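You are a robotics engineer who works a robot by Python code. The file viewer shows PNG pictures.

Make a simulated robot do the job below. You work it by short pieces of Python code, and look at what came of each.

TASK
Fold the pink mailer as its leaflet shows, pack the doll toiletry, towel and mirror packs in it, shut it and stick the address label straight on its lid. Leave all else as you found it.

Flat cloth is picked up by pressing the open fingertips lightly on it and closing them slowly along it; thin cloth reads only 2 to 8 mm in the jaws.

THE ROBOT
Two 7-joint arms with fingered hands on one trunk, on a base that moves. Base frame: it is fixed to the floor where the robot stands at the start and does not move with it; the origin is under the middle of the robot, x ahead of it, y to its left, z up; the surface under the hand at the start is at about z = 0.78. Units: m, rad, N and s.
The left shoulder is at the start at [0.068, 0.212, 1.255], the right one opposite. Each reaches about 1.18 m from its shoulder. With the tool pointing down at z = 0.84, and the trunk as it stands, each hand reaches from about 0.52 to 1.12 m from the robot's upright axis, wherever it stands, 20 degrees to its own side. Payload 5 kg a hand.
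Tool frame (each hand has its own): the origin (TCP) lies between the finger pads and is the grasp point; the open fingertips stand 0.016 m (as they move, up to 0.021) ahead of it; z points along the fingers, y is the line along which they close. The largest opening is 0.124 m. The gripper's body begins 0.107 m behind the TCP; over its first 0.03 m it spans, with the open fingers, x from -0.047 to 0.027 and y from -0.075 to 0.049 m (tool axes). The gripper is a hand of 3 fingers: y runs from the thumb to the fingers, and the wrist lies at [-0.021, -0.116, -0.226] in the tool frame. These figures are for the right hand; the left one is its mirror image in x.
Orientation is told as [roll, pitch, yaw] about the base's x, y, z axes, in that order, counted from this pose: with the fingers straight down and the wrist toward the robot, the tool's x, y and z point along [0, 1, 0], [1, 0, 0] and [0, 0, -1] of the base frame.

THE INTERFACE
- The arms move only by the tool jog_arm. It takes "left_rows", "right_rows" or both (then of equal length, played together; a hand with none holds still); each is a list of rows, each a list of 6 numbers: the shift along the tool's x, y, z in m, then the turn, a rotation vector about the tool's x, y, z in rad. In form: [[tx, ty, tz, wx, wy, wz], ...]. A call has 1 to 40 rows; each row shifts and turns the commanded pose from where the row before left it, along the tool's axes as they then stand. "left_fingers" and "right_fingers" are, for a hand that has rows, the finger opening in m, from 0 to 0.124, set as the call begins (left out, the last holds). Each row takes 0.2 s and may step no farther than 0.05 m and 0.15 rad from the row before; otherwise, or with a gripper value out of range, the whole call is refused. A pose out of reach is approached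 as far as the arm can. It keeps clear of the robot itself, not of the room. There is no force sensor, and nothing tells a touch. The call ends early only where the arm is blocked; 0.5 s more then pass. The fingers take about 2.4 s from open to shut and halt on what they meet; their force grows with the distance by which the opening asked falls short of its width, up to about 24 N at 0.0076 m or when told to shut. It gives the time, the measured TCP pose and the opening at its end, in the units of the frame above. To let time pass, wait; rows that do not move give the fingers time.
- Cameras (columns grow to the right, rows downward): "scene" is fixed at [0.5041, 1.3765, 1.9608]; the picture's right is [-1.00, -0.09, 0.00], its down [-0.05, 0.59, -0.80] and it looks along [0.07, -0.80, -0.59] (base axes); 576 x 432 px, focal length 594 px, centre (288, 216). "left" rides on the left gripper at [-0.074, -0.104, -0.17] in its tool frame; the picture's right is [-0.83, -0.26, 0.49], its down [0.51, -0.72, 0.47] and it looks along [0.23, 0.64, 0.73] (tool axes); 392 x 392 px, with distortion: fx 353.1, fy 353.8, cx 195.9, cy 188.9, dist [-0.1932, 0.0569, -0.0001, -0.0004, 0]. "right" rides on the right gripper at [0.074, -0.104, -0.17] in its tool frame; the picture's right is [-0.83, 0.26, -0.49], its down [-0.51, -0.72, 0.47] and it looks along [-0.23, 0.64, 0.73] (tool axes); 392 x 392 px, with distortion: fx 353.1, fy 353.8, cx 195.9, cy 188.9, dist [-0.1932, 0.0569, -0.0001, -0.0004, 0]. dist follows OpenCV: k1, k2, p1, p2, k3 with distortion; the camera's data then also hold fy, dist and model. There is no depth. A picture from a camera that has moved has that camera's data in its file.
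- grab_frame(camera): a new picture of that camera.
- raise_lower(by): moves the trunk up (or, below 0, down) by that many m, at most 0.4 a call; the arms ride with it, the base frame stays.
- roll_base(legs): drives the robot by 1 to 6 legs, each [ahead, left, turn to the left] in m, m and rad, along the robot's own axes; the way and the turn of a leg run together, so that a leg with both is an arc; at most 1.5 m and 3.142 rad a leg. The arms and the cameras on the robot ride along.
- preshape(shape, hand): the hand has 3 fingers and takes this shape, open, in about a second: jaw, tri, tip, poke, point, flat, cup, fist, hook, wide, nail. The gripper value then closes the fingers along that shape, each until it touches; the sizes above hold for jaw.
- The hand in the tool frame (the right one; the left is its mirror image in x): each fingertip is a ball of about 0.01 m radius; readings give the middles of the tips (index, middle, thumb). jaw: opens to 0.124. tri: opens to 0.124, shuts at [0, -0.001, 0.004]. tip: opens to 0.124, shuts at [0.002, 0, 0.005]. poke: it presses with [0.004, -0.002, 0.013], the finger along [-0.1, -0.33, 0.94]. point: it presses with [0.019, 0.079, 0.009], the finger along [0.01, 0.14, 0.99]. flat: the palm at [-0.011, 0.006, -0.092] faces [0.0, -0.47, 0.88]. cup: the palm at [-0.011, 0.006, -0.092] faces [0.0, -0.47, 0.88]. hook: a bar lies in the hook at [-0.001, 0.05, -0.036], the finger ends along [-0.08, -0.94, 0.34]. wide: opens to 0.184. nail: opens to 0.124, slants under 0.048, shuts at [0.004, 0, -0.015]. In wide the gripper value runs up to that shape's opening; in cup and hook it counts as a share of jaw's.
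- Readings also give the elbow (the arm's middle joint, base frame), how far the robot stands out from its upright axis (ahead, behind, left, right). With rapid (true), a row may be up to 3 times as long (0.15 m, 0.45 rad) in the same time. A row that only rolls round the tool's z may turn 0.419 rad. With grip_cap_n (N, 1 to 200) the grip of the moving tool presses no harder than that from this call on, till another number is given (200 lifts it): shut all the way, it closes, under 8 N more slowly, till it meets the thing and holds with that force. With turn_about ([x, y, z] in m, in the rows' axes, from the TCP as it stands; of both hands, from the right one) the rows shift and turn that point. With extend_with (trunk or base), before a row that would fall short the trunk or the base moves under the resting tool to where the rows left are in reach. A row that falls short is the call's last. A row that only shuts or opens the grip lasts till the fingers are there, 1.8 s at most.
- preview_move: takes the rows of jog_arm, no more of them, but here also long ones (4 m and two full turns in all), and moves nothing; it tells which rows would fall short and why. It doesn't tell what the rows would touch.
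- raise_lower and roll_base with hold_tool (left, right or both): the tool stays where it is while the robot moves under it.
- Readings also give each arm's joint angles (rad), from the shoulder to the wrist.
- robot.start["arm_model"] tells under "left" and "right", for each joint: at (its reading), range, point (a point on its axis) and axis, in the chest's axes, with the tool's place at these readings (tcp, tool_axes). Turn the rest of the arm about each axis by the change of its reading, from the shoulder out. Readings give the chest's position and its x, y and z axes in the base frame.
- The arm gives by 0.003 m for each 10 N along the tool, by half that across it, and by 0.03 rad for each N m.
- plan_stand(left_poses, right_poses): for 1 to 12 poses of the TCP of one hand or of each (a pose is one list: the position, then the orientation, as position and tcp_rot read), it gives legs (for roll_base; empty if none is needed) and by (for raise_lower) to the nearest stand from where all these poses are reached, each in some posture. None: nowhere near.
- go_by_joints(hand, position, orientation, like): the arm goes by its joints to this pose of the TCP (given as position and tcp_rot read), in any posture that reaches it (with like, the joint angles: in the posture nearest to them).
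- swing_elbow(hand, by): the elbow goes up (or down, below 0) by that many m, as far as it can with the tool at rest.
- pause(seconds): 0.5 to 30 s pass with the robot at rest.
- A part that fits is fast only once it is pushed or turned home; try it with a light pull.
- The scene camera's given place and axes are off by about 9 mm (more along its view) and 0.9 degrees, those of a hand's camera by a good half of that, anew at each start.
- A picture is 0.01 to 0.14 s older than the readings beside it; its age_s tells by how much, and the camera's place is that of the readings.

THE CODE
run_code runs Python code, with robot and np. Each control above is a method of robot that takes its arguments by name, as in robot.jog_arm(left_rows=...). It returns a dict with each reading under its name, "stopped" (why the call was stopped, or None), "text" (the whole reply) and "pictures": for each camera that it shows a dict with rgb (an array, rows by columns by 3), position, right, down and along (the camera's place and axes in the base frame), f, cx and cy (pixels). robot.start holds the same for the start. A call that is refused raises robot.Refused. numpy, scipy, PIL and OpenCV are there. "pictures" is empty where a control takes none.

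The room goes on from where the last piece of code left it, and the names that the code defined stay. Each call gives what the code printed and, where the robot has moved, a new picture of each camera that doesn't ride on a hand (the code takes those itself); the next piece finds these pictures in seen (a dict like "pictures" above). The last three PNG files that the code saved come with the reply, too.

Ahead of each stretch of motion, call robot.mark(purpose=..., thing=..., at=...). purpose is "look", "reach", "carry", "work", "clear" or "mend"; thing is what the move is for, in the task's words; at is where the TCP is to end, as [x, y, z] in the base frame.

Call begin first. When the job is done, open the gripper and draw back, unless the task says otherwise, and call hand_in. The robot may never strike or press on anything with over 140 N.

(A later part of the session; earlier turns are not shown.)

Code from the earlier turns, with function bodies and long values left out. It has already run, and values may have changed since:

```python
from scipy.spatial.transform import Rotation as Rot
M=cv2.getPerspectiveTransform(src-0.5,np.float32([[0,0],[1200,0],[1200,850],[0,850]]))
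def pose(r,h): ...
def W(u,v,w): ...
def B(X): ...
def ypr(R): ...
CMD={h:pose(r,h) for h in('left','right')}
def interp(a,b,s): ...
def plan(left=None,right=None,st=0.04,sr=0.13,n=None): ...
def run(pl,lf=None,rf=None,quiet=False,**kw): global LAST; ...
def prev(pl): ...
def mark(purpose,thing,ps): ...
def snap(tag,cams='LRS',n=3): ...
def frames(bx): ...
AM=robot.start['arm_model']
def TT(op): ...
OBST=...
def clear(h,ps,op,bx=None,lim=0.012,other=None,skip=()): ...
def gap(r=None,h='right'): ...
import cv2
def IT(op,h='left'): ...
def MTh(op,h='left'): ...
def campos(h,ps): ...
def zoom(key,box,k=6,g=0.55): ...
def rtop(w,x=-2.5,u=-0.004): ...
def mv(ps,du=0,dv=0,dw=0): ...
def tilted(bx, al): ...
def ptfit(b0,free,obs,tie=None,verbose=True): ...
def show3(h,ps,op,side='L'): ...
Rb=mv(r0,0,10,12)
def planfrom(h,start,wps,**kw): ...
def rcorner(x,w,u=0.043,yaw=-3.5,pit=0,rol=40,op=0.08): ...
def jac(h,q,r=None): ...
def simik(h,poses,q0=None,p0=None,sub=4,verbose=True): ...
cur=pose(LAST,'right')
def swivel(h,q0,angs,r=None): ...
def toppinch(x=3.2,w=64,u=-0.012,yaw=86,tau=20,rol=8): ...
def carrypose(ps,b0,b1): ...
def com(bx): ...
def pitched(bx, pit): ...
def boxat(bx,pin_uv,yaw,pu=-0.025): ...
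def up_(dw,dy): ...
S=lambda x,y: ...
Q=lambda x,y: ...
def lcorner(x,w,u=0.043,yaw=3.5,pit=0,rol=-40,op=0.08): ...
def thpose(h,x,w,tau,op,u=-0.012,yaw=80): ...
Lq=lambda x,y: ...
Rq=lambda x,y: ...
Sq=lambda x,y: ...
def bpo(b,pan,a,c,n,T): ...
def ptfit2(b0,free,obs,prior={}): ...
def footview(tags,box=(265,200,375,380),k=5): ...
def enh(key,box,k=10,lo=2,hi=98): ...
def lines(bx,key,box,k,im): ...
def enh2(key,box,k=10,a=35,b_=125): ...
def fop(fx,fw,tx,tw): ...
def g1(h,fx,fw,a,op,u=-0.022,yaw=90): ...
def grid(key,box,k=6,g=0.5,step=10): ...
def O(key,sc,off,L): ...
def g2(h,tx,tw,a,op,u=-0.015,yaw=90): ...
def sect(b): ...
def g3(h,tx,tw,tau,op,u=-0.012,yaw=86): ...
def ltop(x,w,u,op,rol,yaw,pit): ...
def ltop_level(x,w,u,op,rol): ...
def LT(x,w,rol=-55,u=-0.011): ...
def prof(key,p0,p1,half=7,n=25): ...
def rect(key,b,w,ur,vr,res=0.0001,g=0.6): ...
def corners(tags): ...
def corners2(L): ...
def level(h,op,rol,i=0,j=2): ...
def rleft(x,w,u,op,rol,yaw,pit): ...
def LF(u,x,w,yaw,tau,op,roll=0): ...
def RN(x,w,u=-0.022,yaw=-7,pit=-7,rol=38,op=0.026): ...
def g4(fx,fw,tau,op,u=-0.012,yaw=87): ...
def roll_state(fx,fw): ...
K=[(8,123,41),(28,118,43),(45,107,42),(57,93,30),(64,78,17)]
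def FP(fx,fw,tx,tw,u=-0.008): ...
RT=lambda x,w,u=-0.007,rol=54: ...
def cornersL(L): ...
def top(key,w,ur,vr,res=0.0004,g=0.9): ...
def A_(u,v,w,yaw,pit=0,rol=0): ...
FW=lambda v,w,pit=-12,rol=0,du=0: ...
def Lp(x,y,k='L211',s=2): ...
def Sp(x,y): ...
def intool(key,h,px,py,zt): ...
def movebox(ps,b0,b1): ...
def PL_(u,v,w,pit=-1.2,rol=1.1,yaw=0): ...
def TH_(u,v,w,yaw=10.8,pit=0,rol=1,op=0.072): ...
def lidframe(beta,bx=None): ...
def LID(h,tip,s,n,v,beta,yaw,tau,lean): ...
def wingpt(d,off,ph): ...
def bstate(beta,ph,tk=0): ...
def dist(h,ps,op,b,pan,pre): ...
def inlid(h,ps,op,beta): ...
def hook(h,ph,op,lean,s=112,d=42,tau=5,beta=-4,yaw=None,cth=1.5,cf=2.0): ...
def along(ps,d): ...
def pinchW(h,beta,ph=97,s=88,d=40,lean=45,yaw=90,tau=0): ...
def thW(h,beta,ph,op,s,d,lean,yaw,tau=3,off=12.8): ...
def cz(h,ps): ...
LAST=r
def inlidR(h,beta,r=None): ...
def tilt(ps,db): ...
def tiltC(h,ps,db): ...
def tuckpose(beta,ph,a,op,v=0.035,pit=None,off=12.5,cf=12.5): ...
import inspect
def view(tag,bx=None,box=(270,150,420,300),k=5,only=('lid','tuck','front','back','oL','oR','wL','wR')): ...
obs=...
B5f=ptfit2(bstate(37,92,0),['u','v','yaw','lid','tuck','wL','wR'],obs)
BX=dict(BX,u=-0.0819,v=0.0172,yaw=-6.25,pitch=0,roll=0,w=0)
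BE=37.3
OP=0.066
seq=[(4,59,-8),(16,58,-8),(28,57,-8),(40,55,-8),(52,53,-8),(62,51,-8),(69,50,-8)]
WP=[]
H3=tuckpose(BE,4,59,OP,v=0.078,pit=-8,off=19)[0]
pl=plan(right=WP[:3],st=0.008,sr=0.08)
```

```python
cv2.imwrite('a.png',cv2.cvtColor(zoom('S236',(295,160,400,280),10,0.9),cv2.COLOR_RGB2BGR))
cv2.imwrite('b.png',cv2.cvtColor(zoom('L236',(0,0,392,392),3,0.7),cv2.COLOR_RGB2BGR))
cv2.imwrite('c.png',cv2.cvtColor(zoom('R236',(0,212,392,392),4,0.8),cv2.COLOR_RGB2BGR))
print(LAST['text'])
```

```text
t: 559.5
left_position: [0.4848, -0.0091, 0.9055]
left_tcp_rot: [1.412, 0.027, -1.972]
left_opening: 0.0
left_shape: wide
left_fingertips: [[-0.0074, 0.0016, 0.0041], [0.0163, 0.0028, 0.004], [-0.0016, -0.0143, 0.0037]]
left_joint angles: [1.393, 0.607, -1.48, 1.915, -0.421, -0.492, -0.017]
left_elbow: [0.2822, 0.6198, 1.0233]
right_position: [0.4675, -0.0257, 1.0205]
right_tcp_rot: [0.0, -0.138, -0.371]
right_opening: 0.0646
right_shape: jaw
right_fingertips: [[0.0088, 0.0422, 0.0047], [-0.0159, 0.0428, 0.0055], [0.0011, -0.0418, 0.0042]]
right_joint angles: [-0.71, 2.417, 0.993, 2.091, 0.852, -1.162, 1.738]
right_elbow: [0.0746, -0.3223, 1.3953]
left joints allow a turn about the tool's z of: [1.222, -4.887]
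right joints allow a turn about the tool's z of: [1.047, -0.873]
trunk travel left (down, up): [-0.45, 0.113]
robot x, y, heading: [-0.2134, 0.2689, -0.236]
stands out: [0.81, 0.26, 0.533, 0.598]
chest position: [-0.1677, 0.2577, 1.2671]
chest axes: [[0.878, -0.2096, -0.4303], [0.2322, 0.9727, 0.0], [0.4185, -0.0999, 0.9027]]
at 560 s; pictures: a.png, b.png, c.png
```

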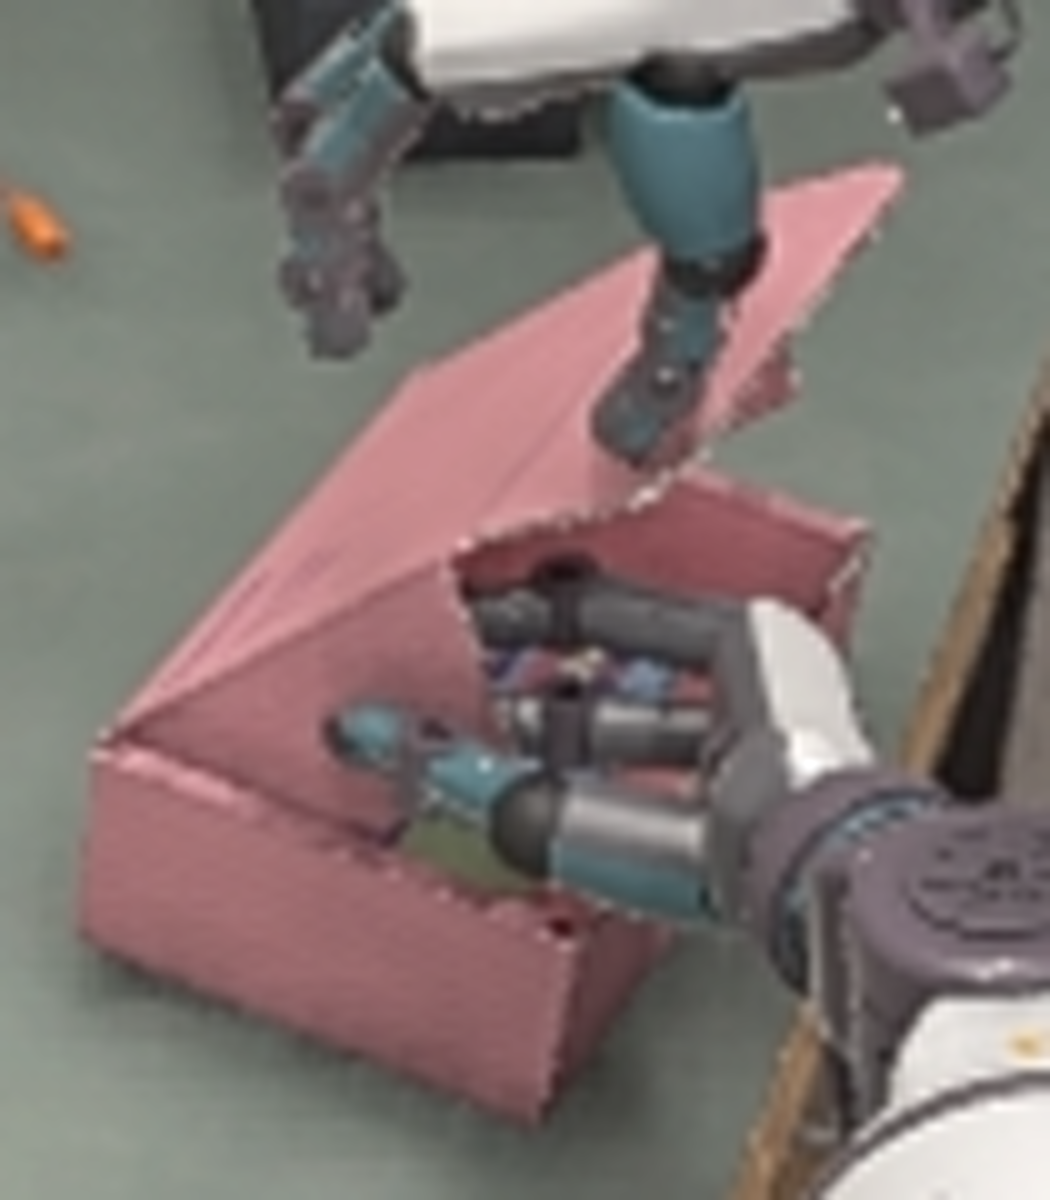

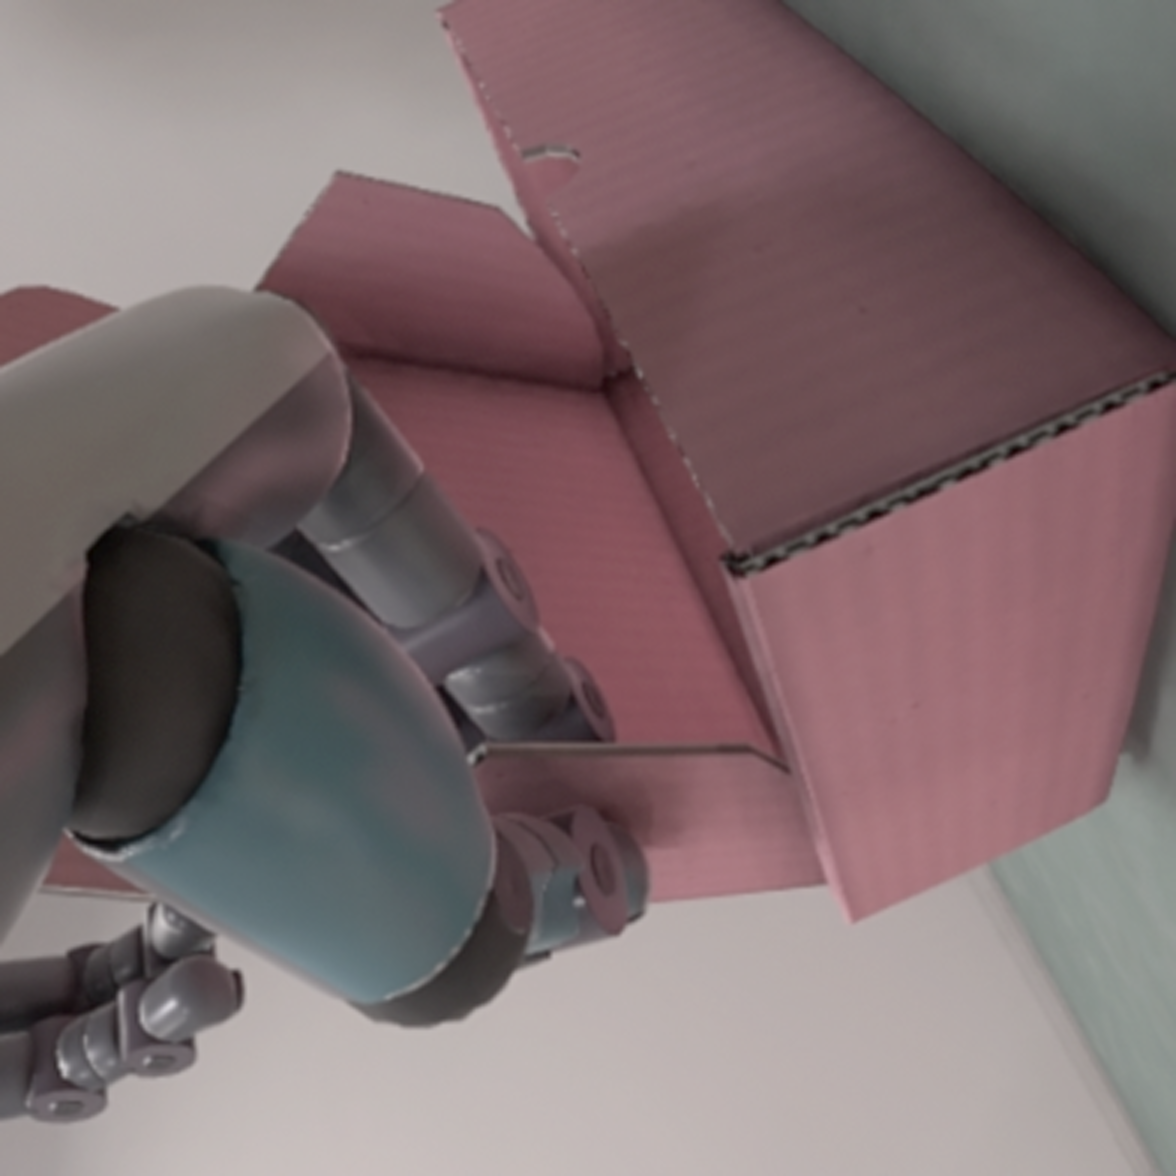

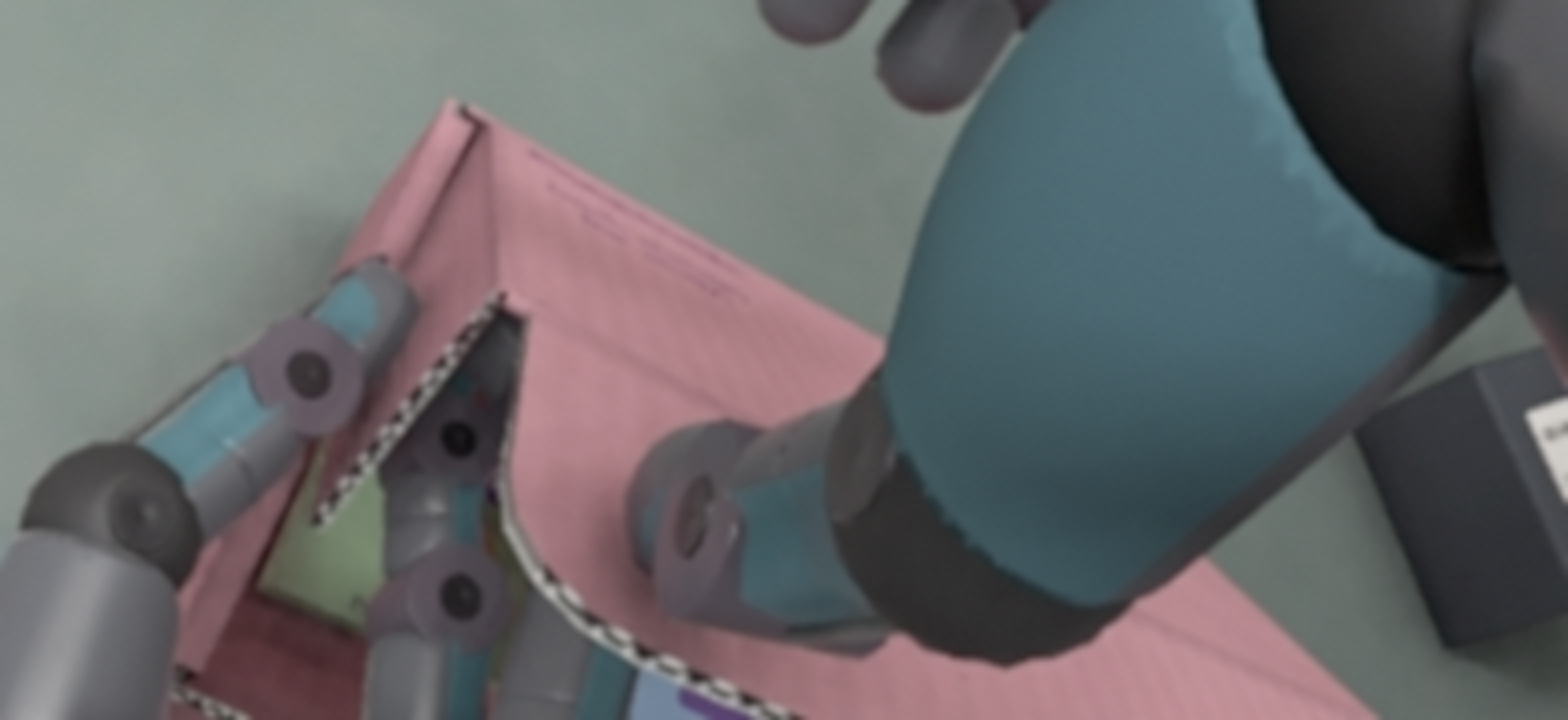

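```python
obs=O('S236',10,(0,0,295,160),[('oL',0.0775,0.116,-0.001,80,930),('oL',-0.0775,0.116,-0.001,538,1128),('oL',0.0775,0.1885,-0.001,92,765),('oL',-0.0775,0.1885,-0.001,578,945),('oR',-0.0775,-0.1885,0,866,527),('wR',0.2683,-0.1685,0,797,398),('tuck',0.359,-0.096,0,897,168),('lid',0.1485,-0.105,0,412,376)])
obs+=O('L236',3,(0,0),[('oL',-0.0775,0.1885,-0.001,740,578),('oL',0.0775,0.1885,-0.001,853,922),('oL',0.0775,0.116,-0.001,1110,797),('wR',0.2683,-0.1685,0,338,172),('wR',0.2146,-0.1685,0,502,209),('lid',0.1485,-0.105,0.001,605,388),('wL',0.2146,0.1685,0,750,748),('wL',0.2683,0.1685,0,487,748),('oR',-0.0775,-0.1885,0,441,10),('tuck',0.347,-0.101,0,42,287),('tuck',0.359,-0.096,0,10,288)])
obs+=O('R236',4,(0,0,0,212),[('oL',0.0775,0.1885,-0.001,450,100),('lid',0.297,0.105,-0.001,503,293),('tuck',0.297,0.101,-0.001,526,316),('wL',0.2683,0.1685,0,318,525),('tuck',0.347,0.101,-0.001,512,510),('tuck',0.359,0.096,-0.001,542,570)])
B6=ptfit2(dict(bstate(42,88,8),pitch=-4,w=0.006),['u','v','w','yaw','pitch','roll','lid','tuck','wL','wR'],obs)
for h,op in(('left',0.0),('right',OP)): print(h,clear(h,pose(LAST,h),op,bx=B6,lim=0.02))
T=frames(B6)
for h,pan in(('left','wL'),('left','lid'),('right','tuck')):
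    p,R=pose(LAST,h); X=B(p+np.array(LAST[h+'_fingertips'])@R.T); print(pan,((X-T[pan][1])@T[pan][0]*1000).round(1).tolist())
```

```text
{'u': np.float64(-0.0732), 'v': np.float64(0.0153), 'w': np.float64(0.0069), 'yaw': np.float64(-8.005), 'pitch': np.float64(-4.2359), 'roll': np.float64(0.1549), 'lid': np.float64(43.5637), 'tuck': np.float64(9.7036), 'wL': np.float64(86.8865), 'wR': np.float64(90.2463)} [[0.4, 0.7], [1.1, -0.0], [1.5, -1.1], [0.7, -0.0], [0.7, 0.3], [0.2, -0.2], [0.9, -1.0], [-0.0, 0.7], [-0.7, -5.3], [-2.1, -1.7], [-2.9, 1.7], [1.4, -0.1], [-0.1, 0.1], [-0.5, 1.3], [-0.4, -0.1], [0.1, -0.4], [-0.0, -0.6], [5.0, -0.0], [2.1, -1.4], [0.1, -0.2], [0.3, 0.7], [-0.1, -2.0], [-2.3, 0.1], [-1.2, -5.9], [-1.1, -2.5]]
left thT-wL:-7 midT-lid:9
right thT-tuck:1
wL [[231.7, 143.9, 8.3], [245.4, 124.5, 9.0], [235.6, 139.9, -7.7]]
lid [[231.7, 98.8, 39.2], [245.4, 97.1, 20.0], [235.6, 114.6, 34.4]]
tuck [[285.3, 88.5, -69.4], [283.8, 63.8, -69.7], [347.4, 78.6, -13.2]]
at 560 s; pictures: none, as the robot has not moved
```

```python
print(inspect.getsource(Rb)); print(AM['left']['range']); print(OBST)
BX=dict(BX,u=-0.077,v=0.016,yaw=-7.2)
def lidpt(beta,s,n,v):
    o,es,en,ev=lidframe(beta); return o+(s*es+n*en+v*ev)/1000
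def kpose(beta,op,s=106,n=76.5,v=82,dy=5,pit=0,rol=-82):
    R=Rb(BX['yaw']+dy,pit,rol); th_=TT(op)*np.array([-1,1,1])
    return (lidpt(beta,s,n,v)-R@th_,R)
for be in (41,):
  for pit in (0,8):
    for op in (0.07,0.08,0.09):
        ps=kpose(be,op,pit=pit); print(be,pit,op,inlid('left',ps,op,be),clear('left',ps,op,bx=bstate(be,88,108),lim=0.02))
K=kpose(41,0.085)
Kpre=along(K,-55)
cur=CMD['left']; A1=along(cur,-62)
print(np.degrees(Rot.from_matrix(cur[1].T@K[1]).magnitude()))
M=interp(A1,Kpre,0.5); M=(W(-0.135,0.185,0.135),M[1]); print(ypr(M[1]),B(Kpre[0]),B(A1[0]))
pl=plan(left=[A1,M,Kpre,K],st=0.04,sr=0.145); print(len(pl['left']))
simik('left',pl['left'])
for ps in pl['left']: print(B(ps[0]).round(3),clear('left',ps,0.07,bx=bstate(41,88,6),lim=0.02,other=(CMD['right'],OP)))
prev(pl);
```

```text
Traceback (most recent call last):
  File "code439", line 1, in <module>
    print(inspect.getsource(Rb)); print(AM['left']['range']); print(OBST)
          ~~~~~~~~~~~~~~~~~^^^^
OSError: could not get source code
at 560 s; pictures: none, as the robot has not moved
```

```python
print(AM['left']['range']); print(OBST); print(TT(0.08),IT(0.08,'left'),MTh(0.08,'left'))
BX=dict(BX,u=-0.077,v=0.016,yaw=-7.2)
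def lidpt(beta,s,n,v):
    o,es,en,ev=lidframe(beta); return o+(s*es+n*en+v*ev)/1000
def kpose(beta,op,s=106,n=76.5,v=82,dy=5,pit=0,rol=-82):
    R=Rb(BX['yaw']+dy,pit,rol); th_=TT(op)*np.array([-1,1,1])
    return (lidpt(beta,s,n,v)-R@th_,R)
for be in (41,):
  for pit in (0,8):
    for op in (0.07,0.08,0.09):
        ps=kpose(be,op,pit=pit); print(be,pit,op,inlid('left',ps,op,be),clear('left',ps,op,bx=bstate(be,88,108),lim=0.02))
K=kpose(41,0.085)
Kpre=along(K,-55)
cur=CMD['left']; A1=along(cur,-62)
print(np.degrees(Rot.from_matrix(cur[1].T@K[1]).magnitude()))
M=interp(A1,Kpre,0.5); M=(W(-0.135,0.185,0.135),M[1]); print(ypr(M[1]),B(Kpre[0]),B(A1[0]))
pl=plan(left=[A1,M,Kpre,K],st=0.04,sr=0.145); print(len(pl['left']))
simik('left',pl['left'])
for ps in pl['left']: print(B(ps[0]).round(3),clear('left',ps,0.07,bx=bstate(41,88,6),lim=0.02,other=(CMD['right'],OP)))
prev(pl);
```

```text
[[-1.15192, 2.96706], [-0.40143, 2.56563], [-2.56563, 2.56563], [0.03491, 2.51327], [-2.86234, 2.86234], [-2.00713, 2.00713], [-3.00197, 3.00197]]
{'table': ((-0.199, -0.63, -0.06), (0.42, 1.5, 0.001)), 'stand': ((-0.03, -0.5, 0), (0.14, -0.34, 0.075)), 'tray': ((-0.166, 0.34, 0), (0.147, 0.587, 0.016)), 'room': ((-2, -1, -1), (1, -0.63, 2))}
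[ 0.     -0.0505  0.0035] [-0.009   0.0498  0.0045] [0.016  0.0498 0.0045]
41 0 0.07 [[53.0, 3.0, 88.0], [35.0, 19.0, 91.0], [106.0, 77.0, 82.0]] idxT-lid:-11 idx-wL:-8 mid-bL:3 mid-iL:3 mid-oL:5 mid-eBL:7 thT-tuck:12
41 0 0.08 [[47.0, -5.0, 89.0], [28.0, 12.0, 92.0], [106.0, 77.0, 82.0]] midT-wL:-8 idxT-lid:-6 mid-bL:3 mid-iL:4 mid-oL:4 mid-eBL:6 thT-tuck:13 mid-back:16
41 0 0.09 [[40.0, -12.0, 89.0], [22.0, 4.0, 93.0], [106.0, 77.0, 82.0]] midT-lid:-10 midT-wL:-9 mid-bL:4 midT-iL:4 mid-oL:4 mid-eBL:6 mid-back:10 thT-tuck:13
41 8 0.07 [[44.0, 11.0, 88.0], [28.0, 30.0, 91.0], [106.0, 77.0, 82.0]] idx-wL:-10 mid-bL:-10 mid-iL:-10 mid-oL:-7 idx-lid:-6 mid-eBL:-6 thT-tuck:12
41 8 0.08 [[36.0, 4.0, 89.0], [20.0, 23.0, 92.0], [106.0, 77.0, 82.0]] mid-bL:-11 idxT-lid:-10 mid-iL:-9 idx-wL:-9 mid-eBL:-8 mid-oL:-7 thT-tuck:13 mid-back:14
41 8 0.09 [[29.0, -2.0, 89.0], [13.0, 17.0, 93.0], [106.0, 77.0, 82.0]] mid-bL:-11 mid-eBL:-10 idxT-lid:-9 midT-wL:-9 mid-oL:-9 mid-iL:-8 mid-back:6 thT-tuck:13
169.24277416484443
[-51.008  -41.3841  -0.1998] [-0.0597  0.1593  0.1126] [-0.1311  0.1257  0.1368]
24
0 [-98.   1.  80.] [ 1.38  0.64 -1.5   2.01 -0.42 -0.55 -0.03] dq 0.1 elbow [-0.44  0.69  0.24] wrist [-0.31  0.27  0.19]
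1 [-98.  -1.  78.] [ 1.36  0.67 -1.49  2.07 -0.4  -0.58 -0.01] dq 0.06 elbow [-0.45  0.7   0.24] wrist [-0.34  0.27  0.2 ]
2 [-97.  -7.  73.] [ 1.35  0.69 -1.45  2.08 -0.33 -0.56  0.07] dq 0.08 elbow [-0.46  0.7   0.24] wrist [-0.33  0.28  0.21]
3 [-95. -13.  67.] [ 1.33  0.7  -1.41  2.09 -0.27 -0.54  0.14] dq 0.08 elbow [-0.46  0.71  0.24] wrist [-0.33  0.29  0.21]
4 [-92. -18.  61.] [ 1.32  0.72 -1.38  2.09 -0.2  -0.51  0.22] dq 0.08 elbow [-0.47  0.72  0.24] wrist [-0.32  0.3   0.22]
5 [-89. -23.  55.] [ 1.31  0.73 -1.35  2.09 -0.13 -0.48  0.3 ] dq 0.08 elbow [-0.48  0.72  0.24] wrist [-0.31  0.31  0.23]
6 [-85. -28.  47.] [ 1.29  0.75 -1.31  2.08 -0.06 -0.45  0.37] dq 0.07 elbow [-0.48  0.73  0.24] wrist [-0.31  0.32  0.23]
7 [-80. -32.  40.] [ 1.28  0.76 -1.28  2.07  0.01 -0.42  0.44] dq 0.07 elbow [-0.49  0.73  0.24] wrist [-0.3   0.33  0.23]
8 [-74. -36.  31.] [ 1.27  0.78 -1.26  2.06  0.08 -0.39  0.52] dq 0.07 elbow [-0.49  0.74  0.24] wrist [-0.29  0.34  0.23]
9 [-67. -39.  21.] [ 1.26  0.79 -1.24  2.05  0.16 -0.35  0.58] dq 0.07 elbow [-0.5   0.74  0.24] wrist [-0.29  0.36  0.23]
10 [-60. -41.  11.] [ 1.25  0.81 -1.22  2.03  0.23 -0.32  0.65] dq 0.08 elbow [-0.5   0.75  0.24] wrist [-0.28  0.37  0.23]
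11 [-52. -41.   1.] [ 1.24  0.82 -1.2   2.02  0.31 -0.28  0.72] dq 0.08 elbow [-0.51  0.75  0.24] wrist [-0.27  0.38  0.23]
12 [-44. -41. -10.] [ 1.25  0.81 -1.2   1.98  0.39 -0.24  0.78] dq 0.08 elbow [-0.51  0.75  0.24] wrist [-0.26  0.38  0.22]
13 [-36. -40. -20.] [ 1.25  0.8  -1.21  1.94  0.47 -0.21  0.84] dq 0.08 elbow [-0.5   0.75  0.24] wrist [-0.25  0.39  0.21]
14 [-29. -37. -30.] [ 1.26  0.79 -1.22  1.9   0.55 -0.17  0.9 ] dq 0.08 elbow [-0.5   0.74  0.24] wrist [-0.23  0.39  0.21]
15 [-23. -34. -39.] [ 1.28  0.78 -1.24  1.86  0.63 -0.13  0.96] dq 0.08 elbow [-0.49  0.74  0.24] wrist [-0.22  0.39  0.2 ]
16 [-18. -30. -47.] [ 1.3   0.77 -1.27  1.82  0.72 -0.08  1.02] dq 0.08 elbow [-0.49  0.74  0.24] wrist [-0.21  0.39  0.19]
17 [-13. -25. -54.] [ 1.32  0.76 -1.3   1.78  0.8  -0.04  1.09] dq 0.08 elbow [-0.48  0.73  0.25] wrist [-0.2   0.39  0.17]
18 [-10. -20. -61.] [ 1.35  0.75 -1.35  1.74  0.88  0.01  1.16] dq 0.08 elbow [-0.47  0.73  0.25] wrist [-0.19  0.39  0.16]
19 [ -7. -15. -67.] [ 1.38  0.74 -1.4   1.7   0.95  0.06  1.24] dq 0.08 elbow [-0.46  0.72  0.26] wrist [-0.19  0.39  0.15]
20 [ -4.  -9. -73.] [ 1.41  0.73 -1.46  1.66  1.01  0.12  1.34] dq 0.1 elbow [-0.45  0.72  0.26] wrist [-0.18  0.39  0.14]
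21 [ -3.  -3. -79.] [ 1.44  0.71 -1.51  1.63  1.06  0.17  1.44] dq 0.11 elbow [-0.44  0.71  0.27] wrist [-0.18  0.39  0.13]
22 [ -2.   0. -82.] [ 1.41  0.67 -1.49  1.61  1.1   0.17  1.47] dq 0.04 elbow [-0.44  0.7   0.26] wrist [-0.17  0.37  0.12]
23 [ -2.   0. -82.] [ 1.33  0.6  -1.38  1.59  1.11  0.09  1.38] dq 0.11 elbow [-0.44  0.67  0.22] wrist [-0.17  0.33  0.11]
[-0.109  0.122  0.133] 
[-0.131  0.128  0.137] 
[-0.132  0.134  0.137] 
[-0.132  0.139  0.136] mid-OTHERthT:38
[-0.132  0.145  0.136] mid-OTHERthT:30
[-0.133  0.151  0.136] midT-wL:18 mid-OTHERthT:23
[-0.133  0.156  0.136] midT-wL:13 mid-OTHERthT:21
[-0.133  0.162  0.136] midT-wL:12 mid-tuck:19 mid-OTHERthT:24
[-0.134  0.168  0.136] midT-wL:13 mid-OTHERthT:32
[-0.134  0.173  0.135] midT-wL:17 idx-OTHERthT:34
[-0.135  0.179  0.135] 
[-0.135  0.184  0.135] 
[-0.128  0.183  0.133] idxT-wL:20
[-0.121  0.18   0.131] idxT-wL:16
[-0.114  0.178  0.129] idxT-wL:16
[-0.107  0.175  0.127] idxT-wL:18
[-0.1    0.173  0.125] 
[-0.093  0.171  0.122] 
[-0.085  0.168  0.12 ] 
[-0.078  0.166  0.118] 
[-0.071  0.163  0.116] 
[-0.064  0.161  0.114] 
[-0.06   0.143  0.11 ] thT-wL:4 idxT-lid:11 midT-bL:13 midT-oL:13 midT-eBL:16 midT-iL:17
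[-0.062  0.105  0.105] idxT-lid:-8 midT-wL:-8 mid-bL:3 mid-iL:3 mid-oL:5 mid-eBL:6 mid-back:18
every row is in reach
left fingertips at the last pose, as now bent (base frame): [[0.493, -0.029, 0.891], [0.495, -0.026, 0.868], [0.477, -0.022, 0.885]]
at 560 s; pictures: scene
```

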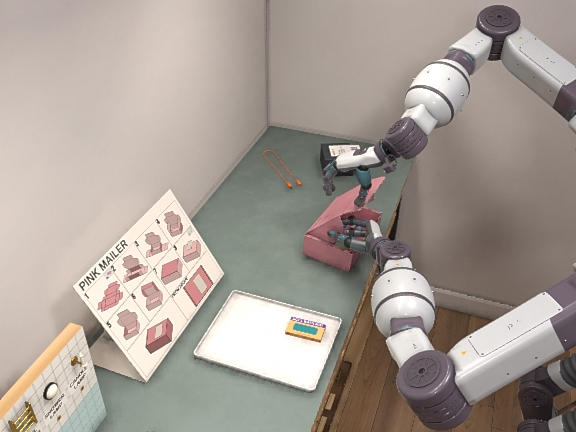

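```python
RH=tuckpose(41,7,54,OP,v=0.078,pit=-8)[0]
print(B(RH[0]),B(CMD['right'][0]))
cur=CMD['left']; A1=mv(along(cur,-64),0,3,0)
pl={'left':[cur,cur,cur]+plan(left=[A1],n=3)['left'],'right':plan(right=[RH],n=3)['right']+[RH]*3}
for ps in pl['left'][2:]: print(clear('left',ps,0.03,bx=bstate(42,88,7),lim=0.02,other=(RH,OP)))
mark('clear','let go of the left wing of the mailer lid',A1)
r=run(pl,lf=0.03)
snap('237'); view('237',bstate(41,88,7))
```

```text
[-0.0751  0.0944  0.2417] [-0.0886  0.0964  0.2375]
midT-lid:3 thT-wL:9
thT-wL:10 midT-lid:16
thT-wL:11

t 561.3 stopped None
left [-0.1377  0.1288  0.1385] [-97.9   1.5  80.6] err mm [-5.  -0.1  1.4] deg 0.5 open 0.032 elbow [-0.45  0.7   0.24] q [1.374, 0.675, -1.506, 2.084, -0.419, -0.6, -0.045]
   tips [[-0.1376, 0.1048, 0.1292], [-0.1331, 0.104, 0.1537], [-0.1314, 0.1561, 0.139]]
right [-0.0768  0.096   0.242 ] [-7.5 -8.2  0.3] err mm [-1.7  1.7  0.3] deg 0.4 open 0.0659 elbow [-0.39 -0.29  0.61] q [-0.707, 2.426, 0.997, 2.058, 0.866, -1.157, 1.735]
   tips [[-0.0335, 0.0992, 0.2434], [-0.036, 0.0746, 0.2426], [-0.1193, 0.1015, 0.2329]]
EXTRA ["left joints allow a turn about the tool's z of: [3.316, -0.698]", "right joints allow a turn about the tool's z of: [0.873, -0.873]"]
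at 561 s; pictures: scene, a.png, b.png
```

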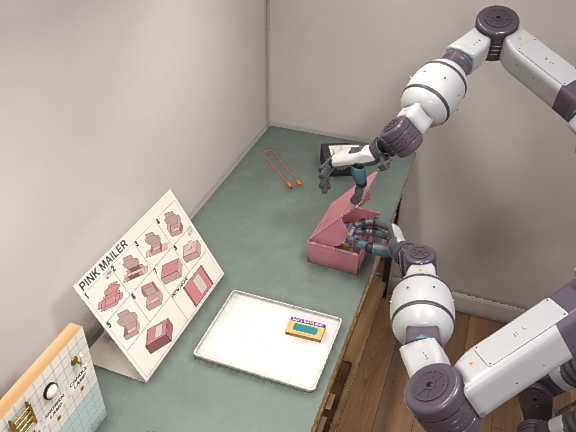

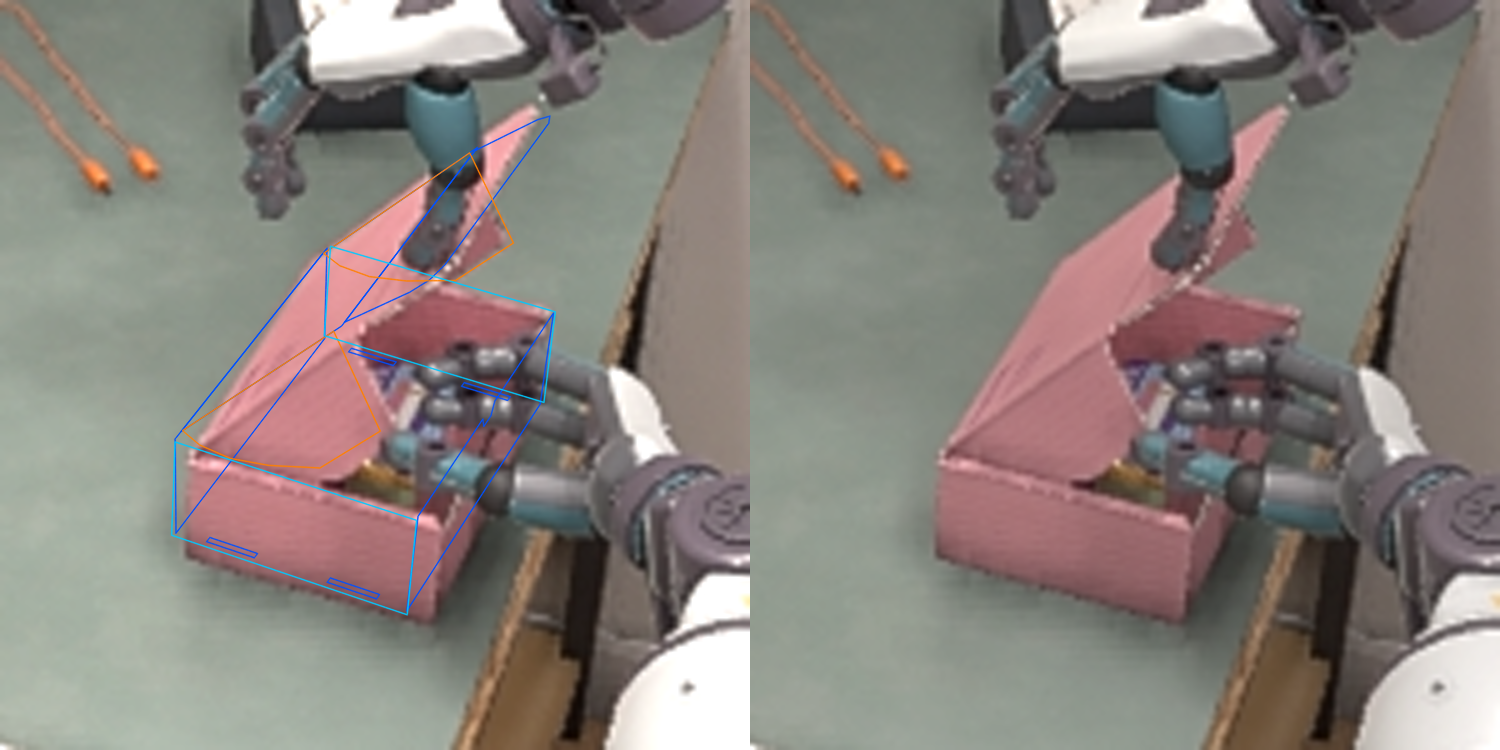

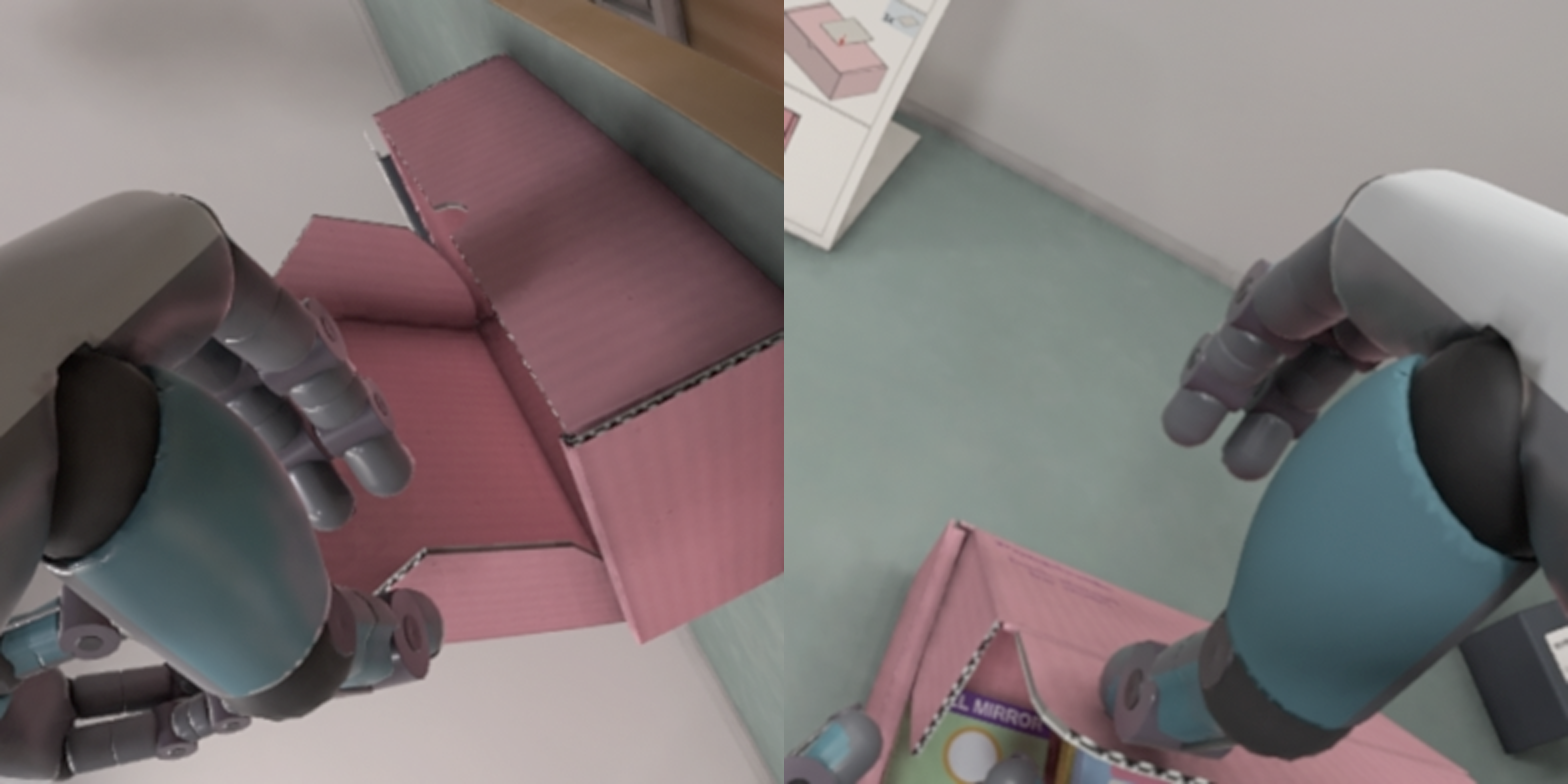

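```python
cv2.imwrite('a.png',cv2.cvtColor(zoom('S237',(295,160,400,280),10,0.9),cv2.COLOR_RGB2BGR))
cv2.imwrite('b.png',cv2.cvtColor(zoom('L237',(0,0,392,392),3,0.7),cv2.COLOR_RGB2BGR))
cv2.imwrite('c.png',cv2.cvtColor(zoom('R237',(0,232,392,392),4,0.8),cv2.COLOR_RGB2BGR))
```

```text
at 561 s; pictures: a.png, b.png, c.png
```

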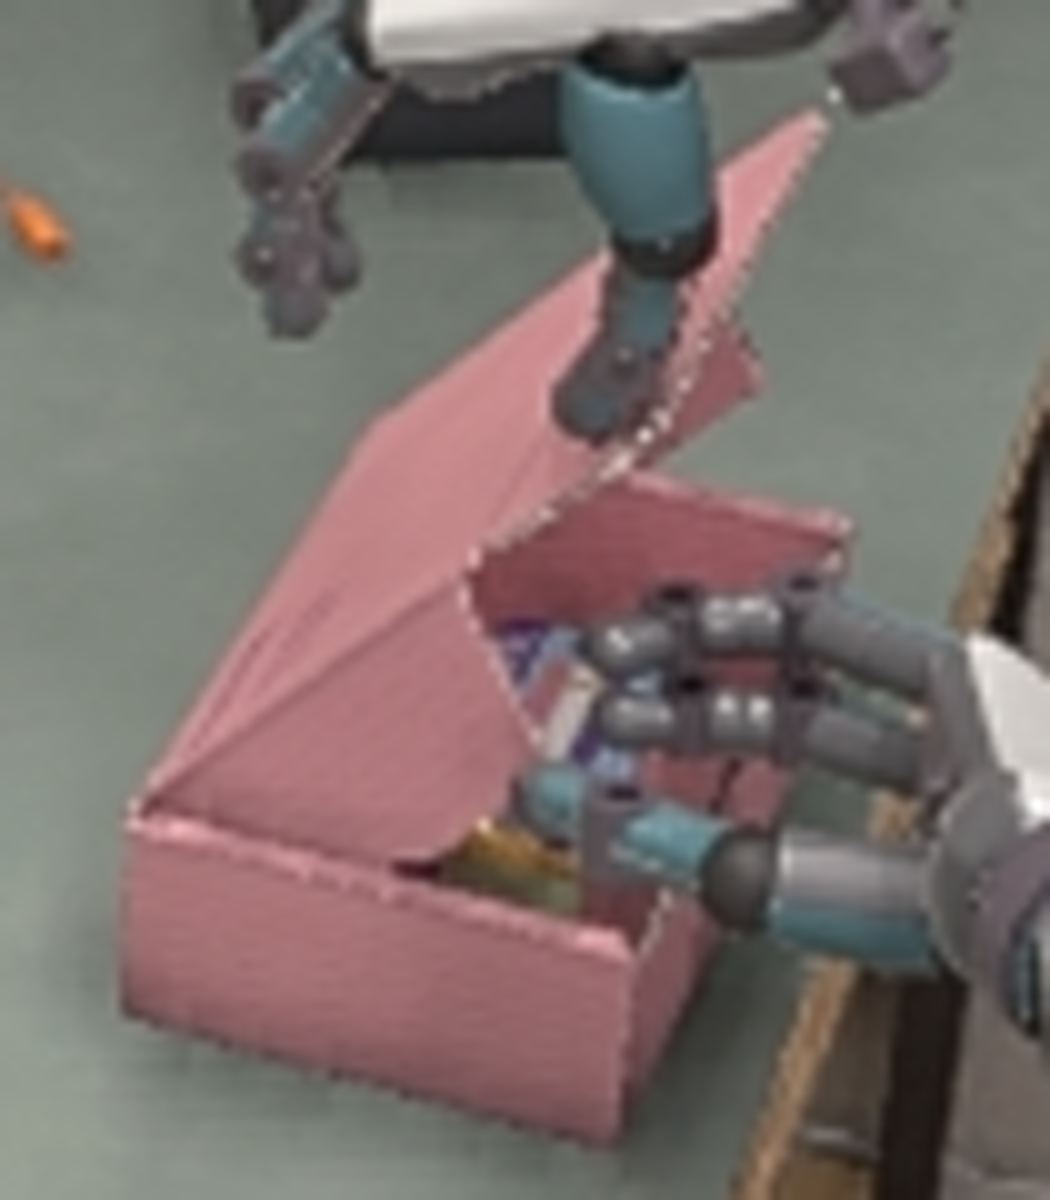

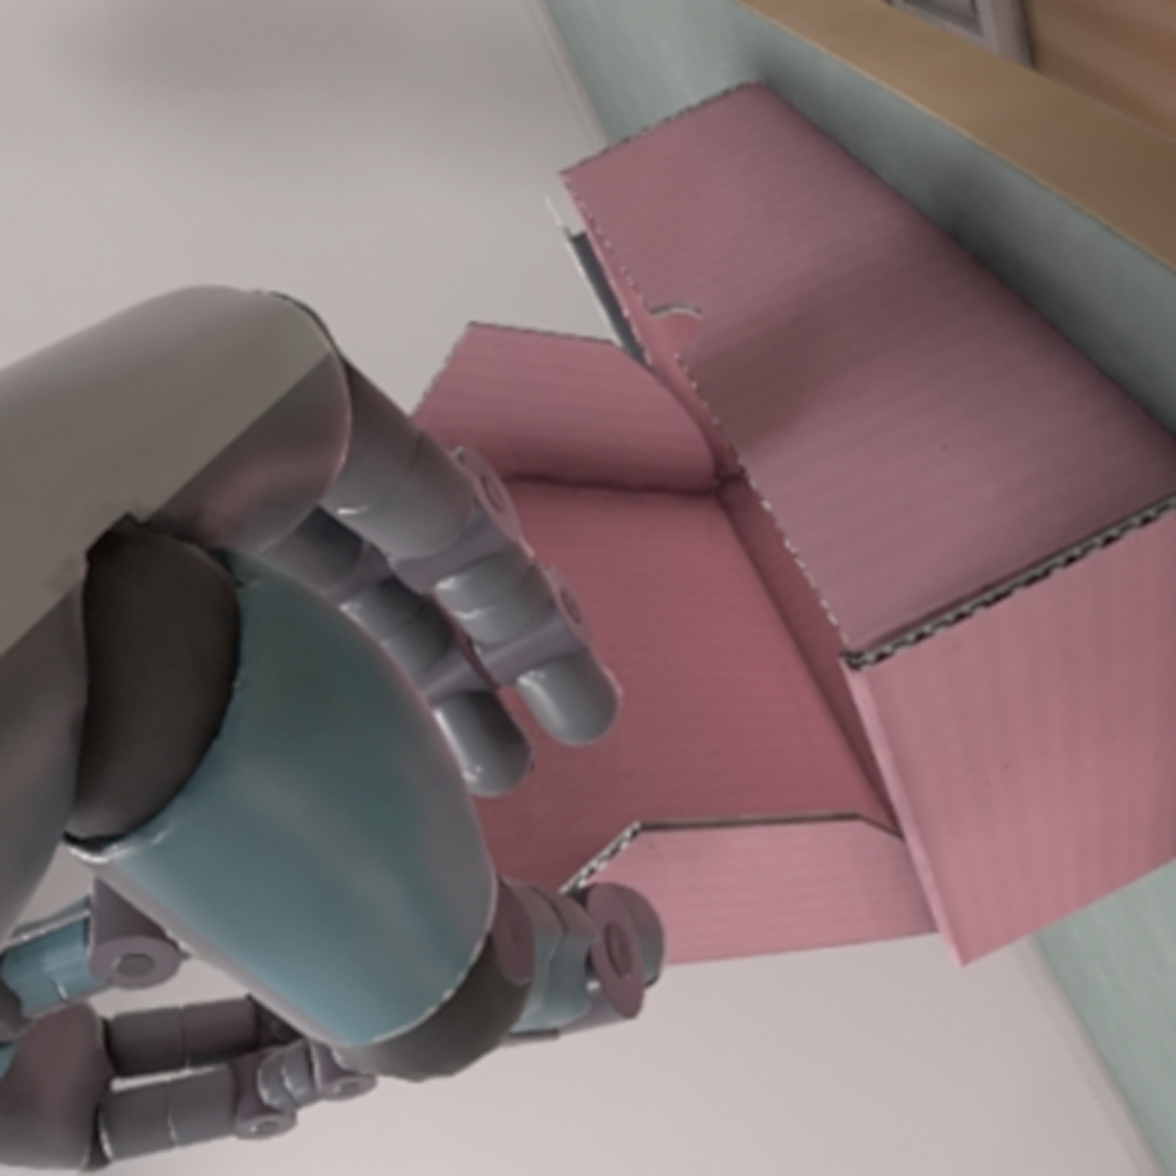

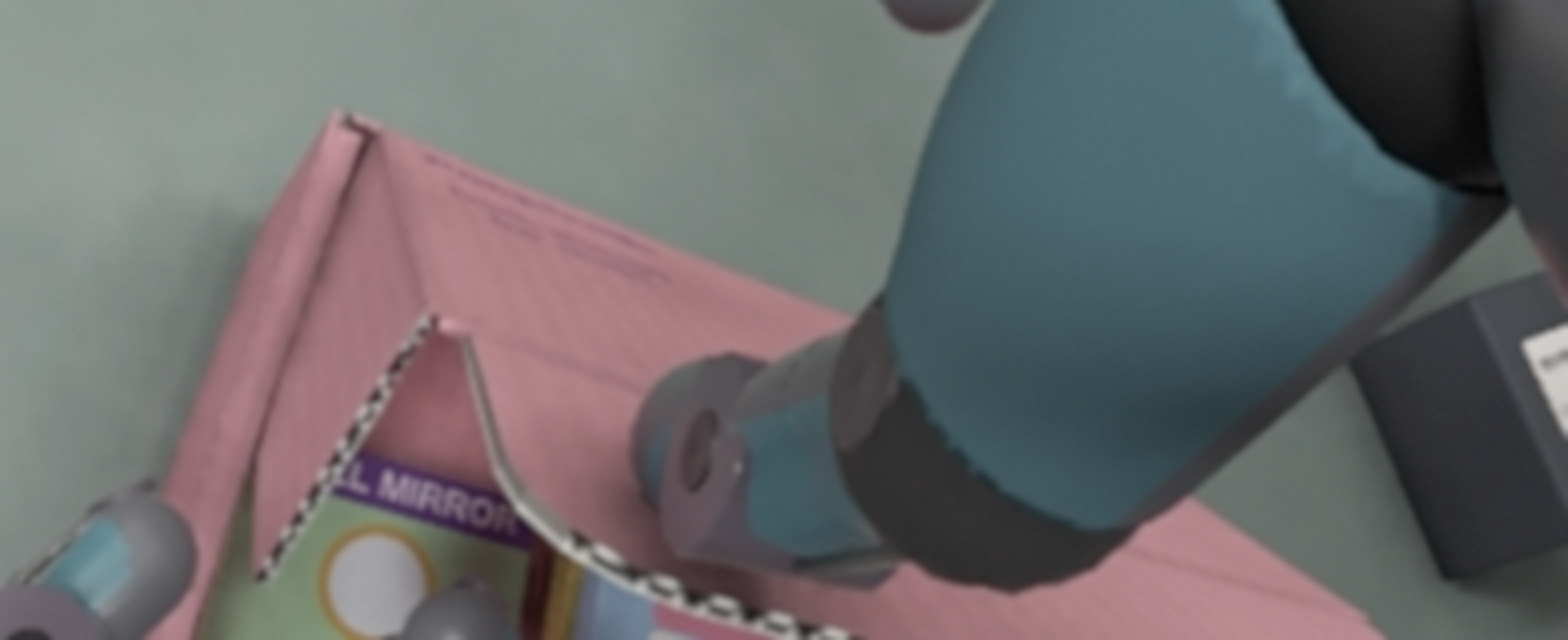

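```python
obs=O('S237',10,(0,0,295,160),[('oL',0.0775,0.116,-0.001,124,1010),('oL',-0.0775,0.116,-0.001,618,1143),('oL',0.0775,0.1885,-0.001,127,835),('oL',-0.0775,0.1885,-0.001,634,965),('oR',-0.0775,-0.1885,0,850,522),('wR',0.2683,-0.1685,0,763,387),('tuck',0.359,-0.096,0,820,110),('lid',0.1485,-0.105,0,372,427)])
obs+=O('L237',3,(0,0),[('oL',-0.0775,0.1885,-0.001,858,672),('oL',0.0775,0.1885,-0.001,963,966),('wR',0.2683,-0.1685,0,470,323),('wR',0.2146,-0.1685,0,608,340),('lid',0.1485,-0.105,0.001,720,492),('wL',0.2146,0.1685,0,857,816),('wL',0.2683,0.1685,0,638,825),('oR',-0.0775,-0.1885,0,560,174),('oR',-0.0775,-0.116,0,757,82)])
obs+=O('R237',4,(0,0,0,232),[('oL',0.0775,0.1885,-0.001,337,112),('lid',0.297,0.105,-0.001,440,320),('tuck',0.297,0.101,-0.001,468,333),('wL',0.2683,0.1685,0,260,580),('tuck',0.347,0.101,-0.001,503,475)])
B7=ptfit2(dict(bstate(41,86,6),yaw=0),['u','v','w','yaw','pitch','roll','lid','tuck','wL','wR'],obs)
B7=ptfit2(dict(bstate(41,86,6),yaw=0),['u','v','yaw','lid','tuck','wL','wR'],obs)
BX=dict(BX,u=B7['u'],v=B7['v'],yaw=B7['yaw']); BE=B7['lid']-90+BX['back']; print(BE)
print(inlidR('right',BE),clear('right',pose(LAST,'right'),OP,bx=B7,lim=0.02))
for pit in (-10,-14,-18):
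    for op in (0.09,0.1,0.11):
        ps=kpose(BE,op,pit=pit); print(pit,op,inlid('left',ps,op,BE),clear('left',ps,op,bx=bstate(BE,B7['wL'],108),lim=0.02))
```

```text
{'u': np.float64(-0.0836), 'v': np.float64(0.0246), 'w': np.float64(0.0017), 'yaw': np.float64(-1.9762), 'pitch': np.float64(0.1351), 'roll': np.float64(0.0386), 'lid': np.float64(42.125), 'tuck': np.float64(1.6893), 'wL': np.float64(88.6762), 'wR': np.float64(85.3968)} [[0.7, 0.9], [0.7, 0.8], [1.1, -0.4], [1.0, -0.4], [0.4, 0.1], [0.7, -0.9], [0.6, 0.0], [0.3, 0.5], [0.4, -0.2], [-0.4, 0.9], [0.4, -0.7], [1.1, 0.4], [-1.4, 2.1], [0.3, 0.3], [0.9, 0.7], [0.4, 0.2], [-1.6, -1.0], [0.4, 0.2], [-0.0, -0.4], [-1.1, -1.4], [2.2, 2.0], [1.0, 0.2]]
{'u': np.float64(-0.0833), 'v': np.float64(0.0242), 'yaw': np.float64(-1.9278), 'lid': np.float64(41.5427), 'tuck': np.float64(2.9509), 'wL': np.float64(88.3851), 'wR': np.float64(85.125)} [[0.7, 1.2], [0.6, 1.1], [1.1, -0.1], [1.0, 0.0], [0.3, 0.4], [0.5, -0.9], [0.5, 0.3], [0.2, 0.8], [3.5, -2.3], [1.1, -0.1], [1.0, -0.6], [1.6, 0.1], [-0.4, 1.6], [1.4, -0.1], [2.1, 0.7], [1.9, -0.5], [-0.0, -1.5], [0.2, 0.9], [0.3, -1.2], [-0.8, -2.2], [2.2, 1.4], [0.6, 0.1]]
39.42175779992527
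[[150.0, -83.0, -77.0], [151.0, -81.0, -52.0], [197.0, -10.0, -76.0]] thT-tuck:1
-10 0.09 [[60.0, -24.0, 89.0], [38.0, -11.0, 93.0], [106.0, 76.0, 82.0]] th-wL:-1 midT-lid:0 thT-tuck:13
-10 0.1 [[55.0, -32.0, 90.0], [33.0, -20.0, 94.0], [106.0, 76.0, 82.0]] th-wL:-3 midT-lid:9 thT-tuck:13
-10 0.11 [[50.0, -41.0, 91.0], [28.0, -29.0, 95.0], [106.0, 76.0, 82.0]] th-wL:-4 th-tuck:12 midT-lid:17
-14 0.09 [[67.0, -27.0, 89.0], [45.0, -16.0, 93.0], [106.0, 77.0, 82.0]] th-wL:-1 midT-lid:5 thT-tuck:13
-14 0.1 [[62.0, -36.0, 90.0], [40.0, -25.0, 94.0], [106.0, 76.0, 82.0]] th-wL:-2 th-tuck:12 midT-lid:14
-14 0.11 [[58.0, -45.0, 91.0], [36.0, -34.0, 95.0], [106.0, 76.0, 82.0]] th-wL:-4 th-tuck:12
-18 0.09 [[74.0, -29.0, 89.0], [51.0, -20.0, 93.0], [106.0, 76.0, 82.0]] th-wL:-1 midT-lid:9 thT-tuck:13
-18 0.1 [[70.0, -39.0, 90.0], [48.0, -29.0, 94.0], [106.0, 76.0, 82.0]] th-wL:-2 th-tuck:12 midT-lid:18
-18 0.11 [[67.0, -48.0, 90.0], [44.0, -38.0, 94.0], [106.0, 76.0, 82.0]] th-wL:-3 th-tuck:12
at 561 s; pictures: none, as the robot has not moved
```

```python
BE=39.8; KO=0.09
K=kpose(BE,KO,s=106,n=78,v=82,pit=-12); print(inlid('left',K,KO,BE),clear('left',K,KO,bx=bstate(BE,88,108),lim=0.02))
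Kpre=along(K,-55)
cur=CMD['left']
M1=(W(-0.15,0.185,0.14),interp(cur,Kpre,0.25)[1]); M2=(W(-0.125,0.205,0.135),interp(cur,Kpre,0.6)[1])
pl=plan(left=[M1,M2,Kpre],st=0.04,sr=0.145); print(len(pl['left']),B(Kpre[0]))
for i,ps in enumerate(pl['left']): print(B(ps[0]).round(3),clear('left',ps,min(0.108,0.03+0.016*(i+1)),bx=bstate(BE,88,3),lim=0.025,other=(CMD['right'],OP)))
prev(pl);
```

```text
[[62.0, -24.0, 89.0], [41.0, -12.0, 93.0], [106.0, 78.0, 82.0]] th-wL:-0 midT-lid:0 thT-tuck:13
20 [-0.0802  0.1685  0.1257]
[-0.136  0.14   0.138] idxT-wL:18
[-0.14   0.151  0.138] midT-wL:19
[-0.143  0.163  0.139] midT-wL:20 mid-OTHERthT:49
[-0.147  0.174  0.139] midT-wL:22 mid-OTHERthT:45
[-0.15   0.185  0.14 ] midT-wL:25 midT-tuck:25 midT-OTHERthT:44
[-0.146  0.188  0.139] midT-tuck:20 midT-wL:21 midT-lid:23 mid-OTHERthT:43
[-0.143  0.191  0.139] midT-wL:19 midT-lid:19 midT-tuck:19 mid-OTHERthT:45
[-0.139  0.194  0.138] idxT-wL:19 midT-lid:19 midT-tuck:22 idx-OTHERthT:48
[-0.136  0.196  0.137] idxT-wL:18 idxT-lid:22 idxT-tuck:23 idx-OTHERthT:49
[-0.132  0.199  0.136] idxT-wL:19 idxT-lid:21 idxT-tuck:24
[-0.129  0.202  0.136] idxT-wL:23 idxT-lid:24
[-0.125  0.205  0.135] 
[-0.119  0.2    0.134] 
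[-0.114  0.196  0.133] 
[-0.108  0.191  0.131] 
[-0.103  0.187  0.13 ] 
[-0.097  0.182  0.129] 
[-0.091  0.178  0.128] 
[-0.086  0.173  0.127] 
[-0.08   0.168  0.126] 
every row is in reach
left fingertips at the last pose, as now bent (base frame): [[0.511, 0.032, 0.918], [0.516, 0.034, 0.895], [0.463, 0.045, 0.899]]
at 561 s; pictures: scene
```

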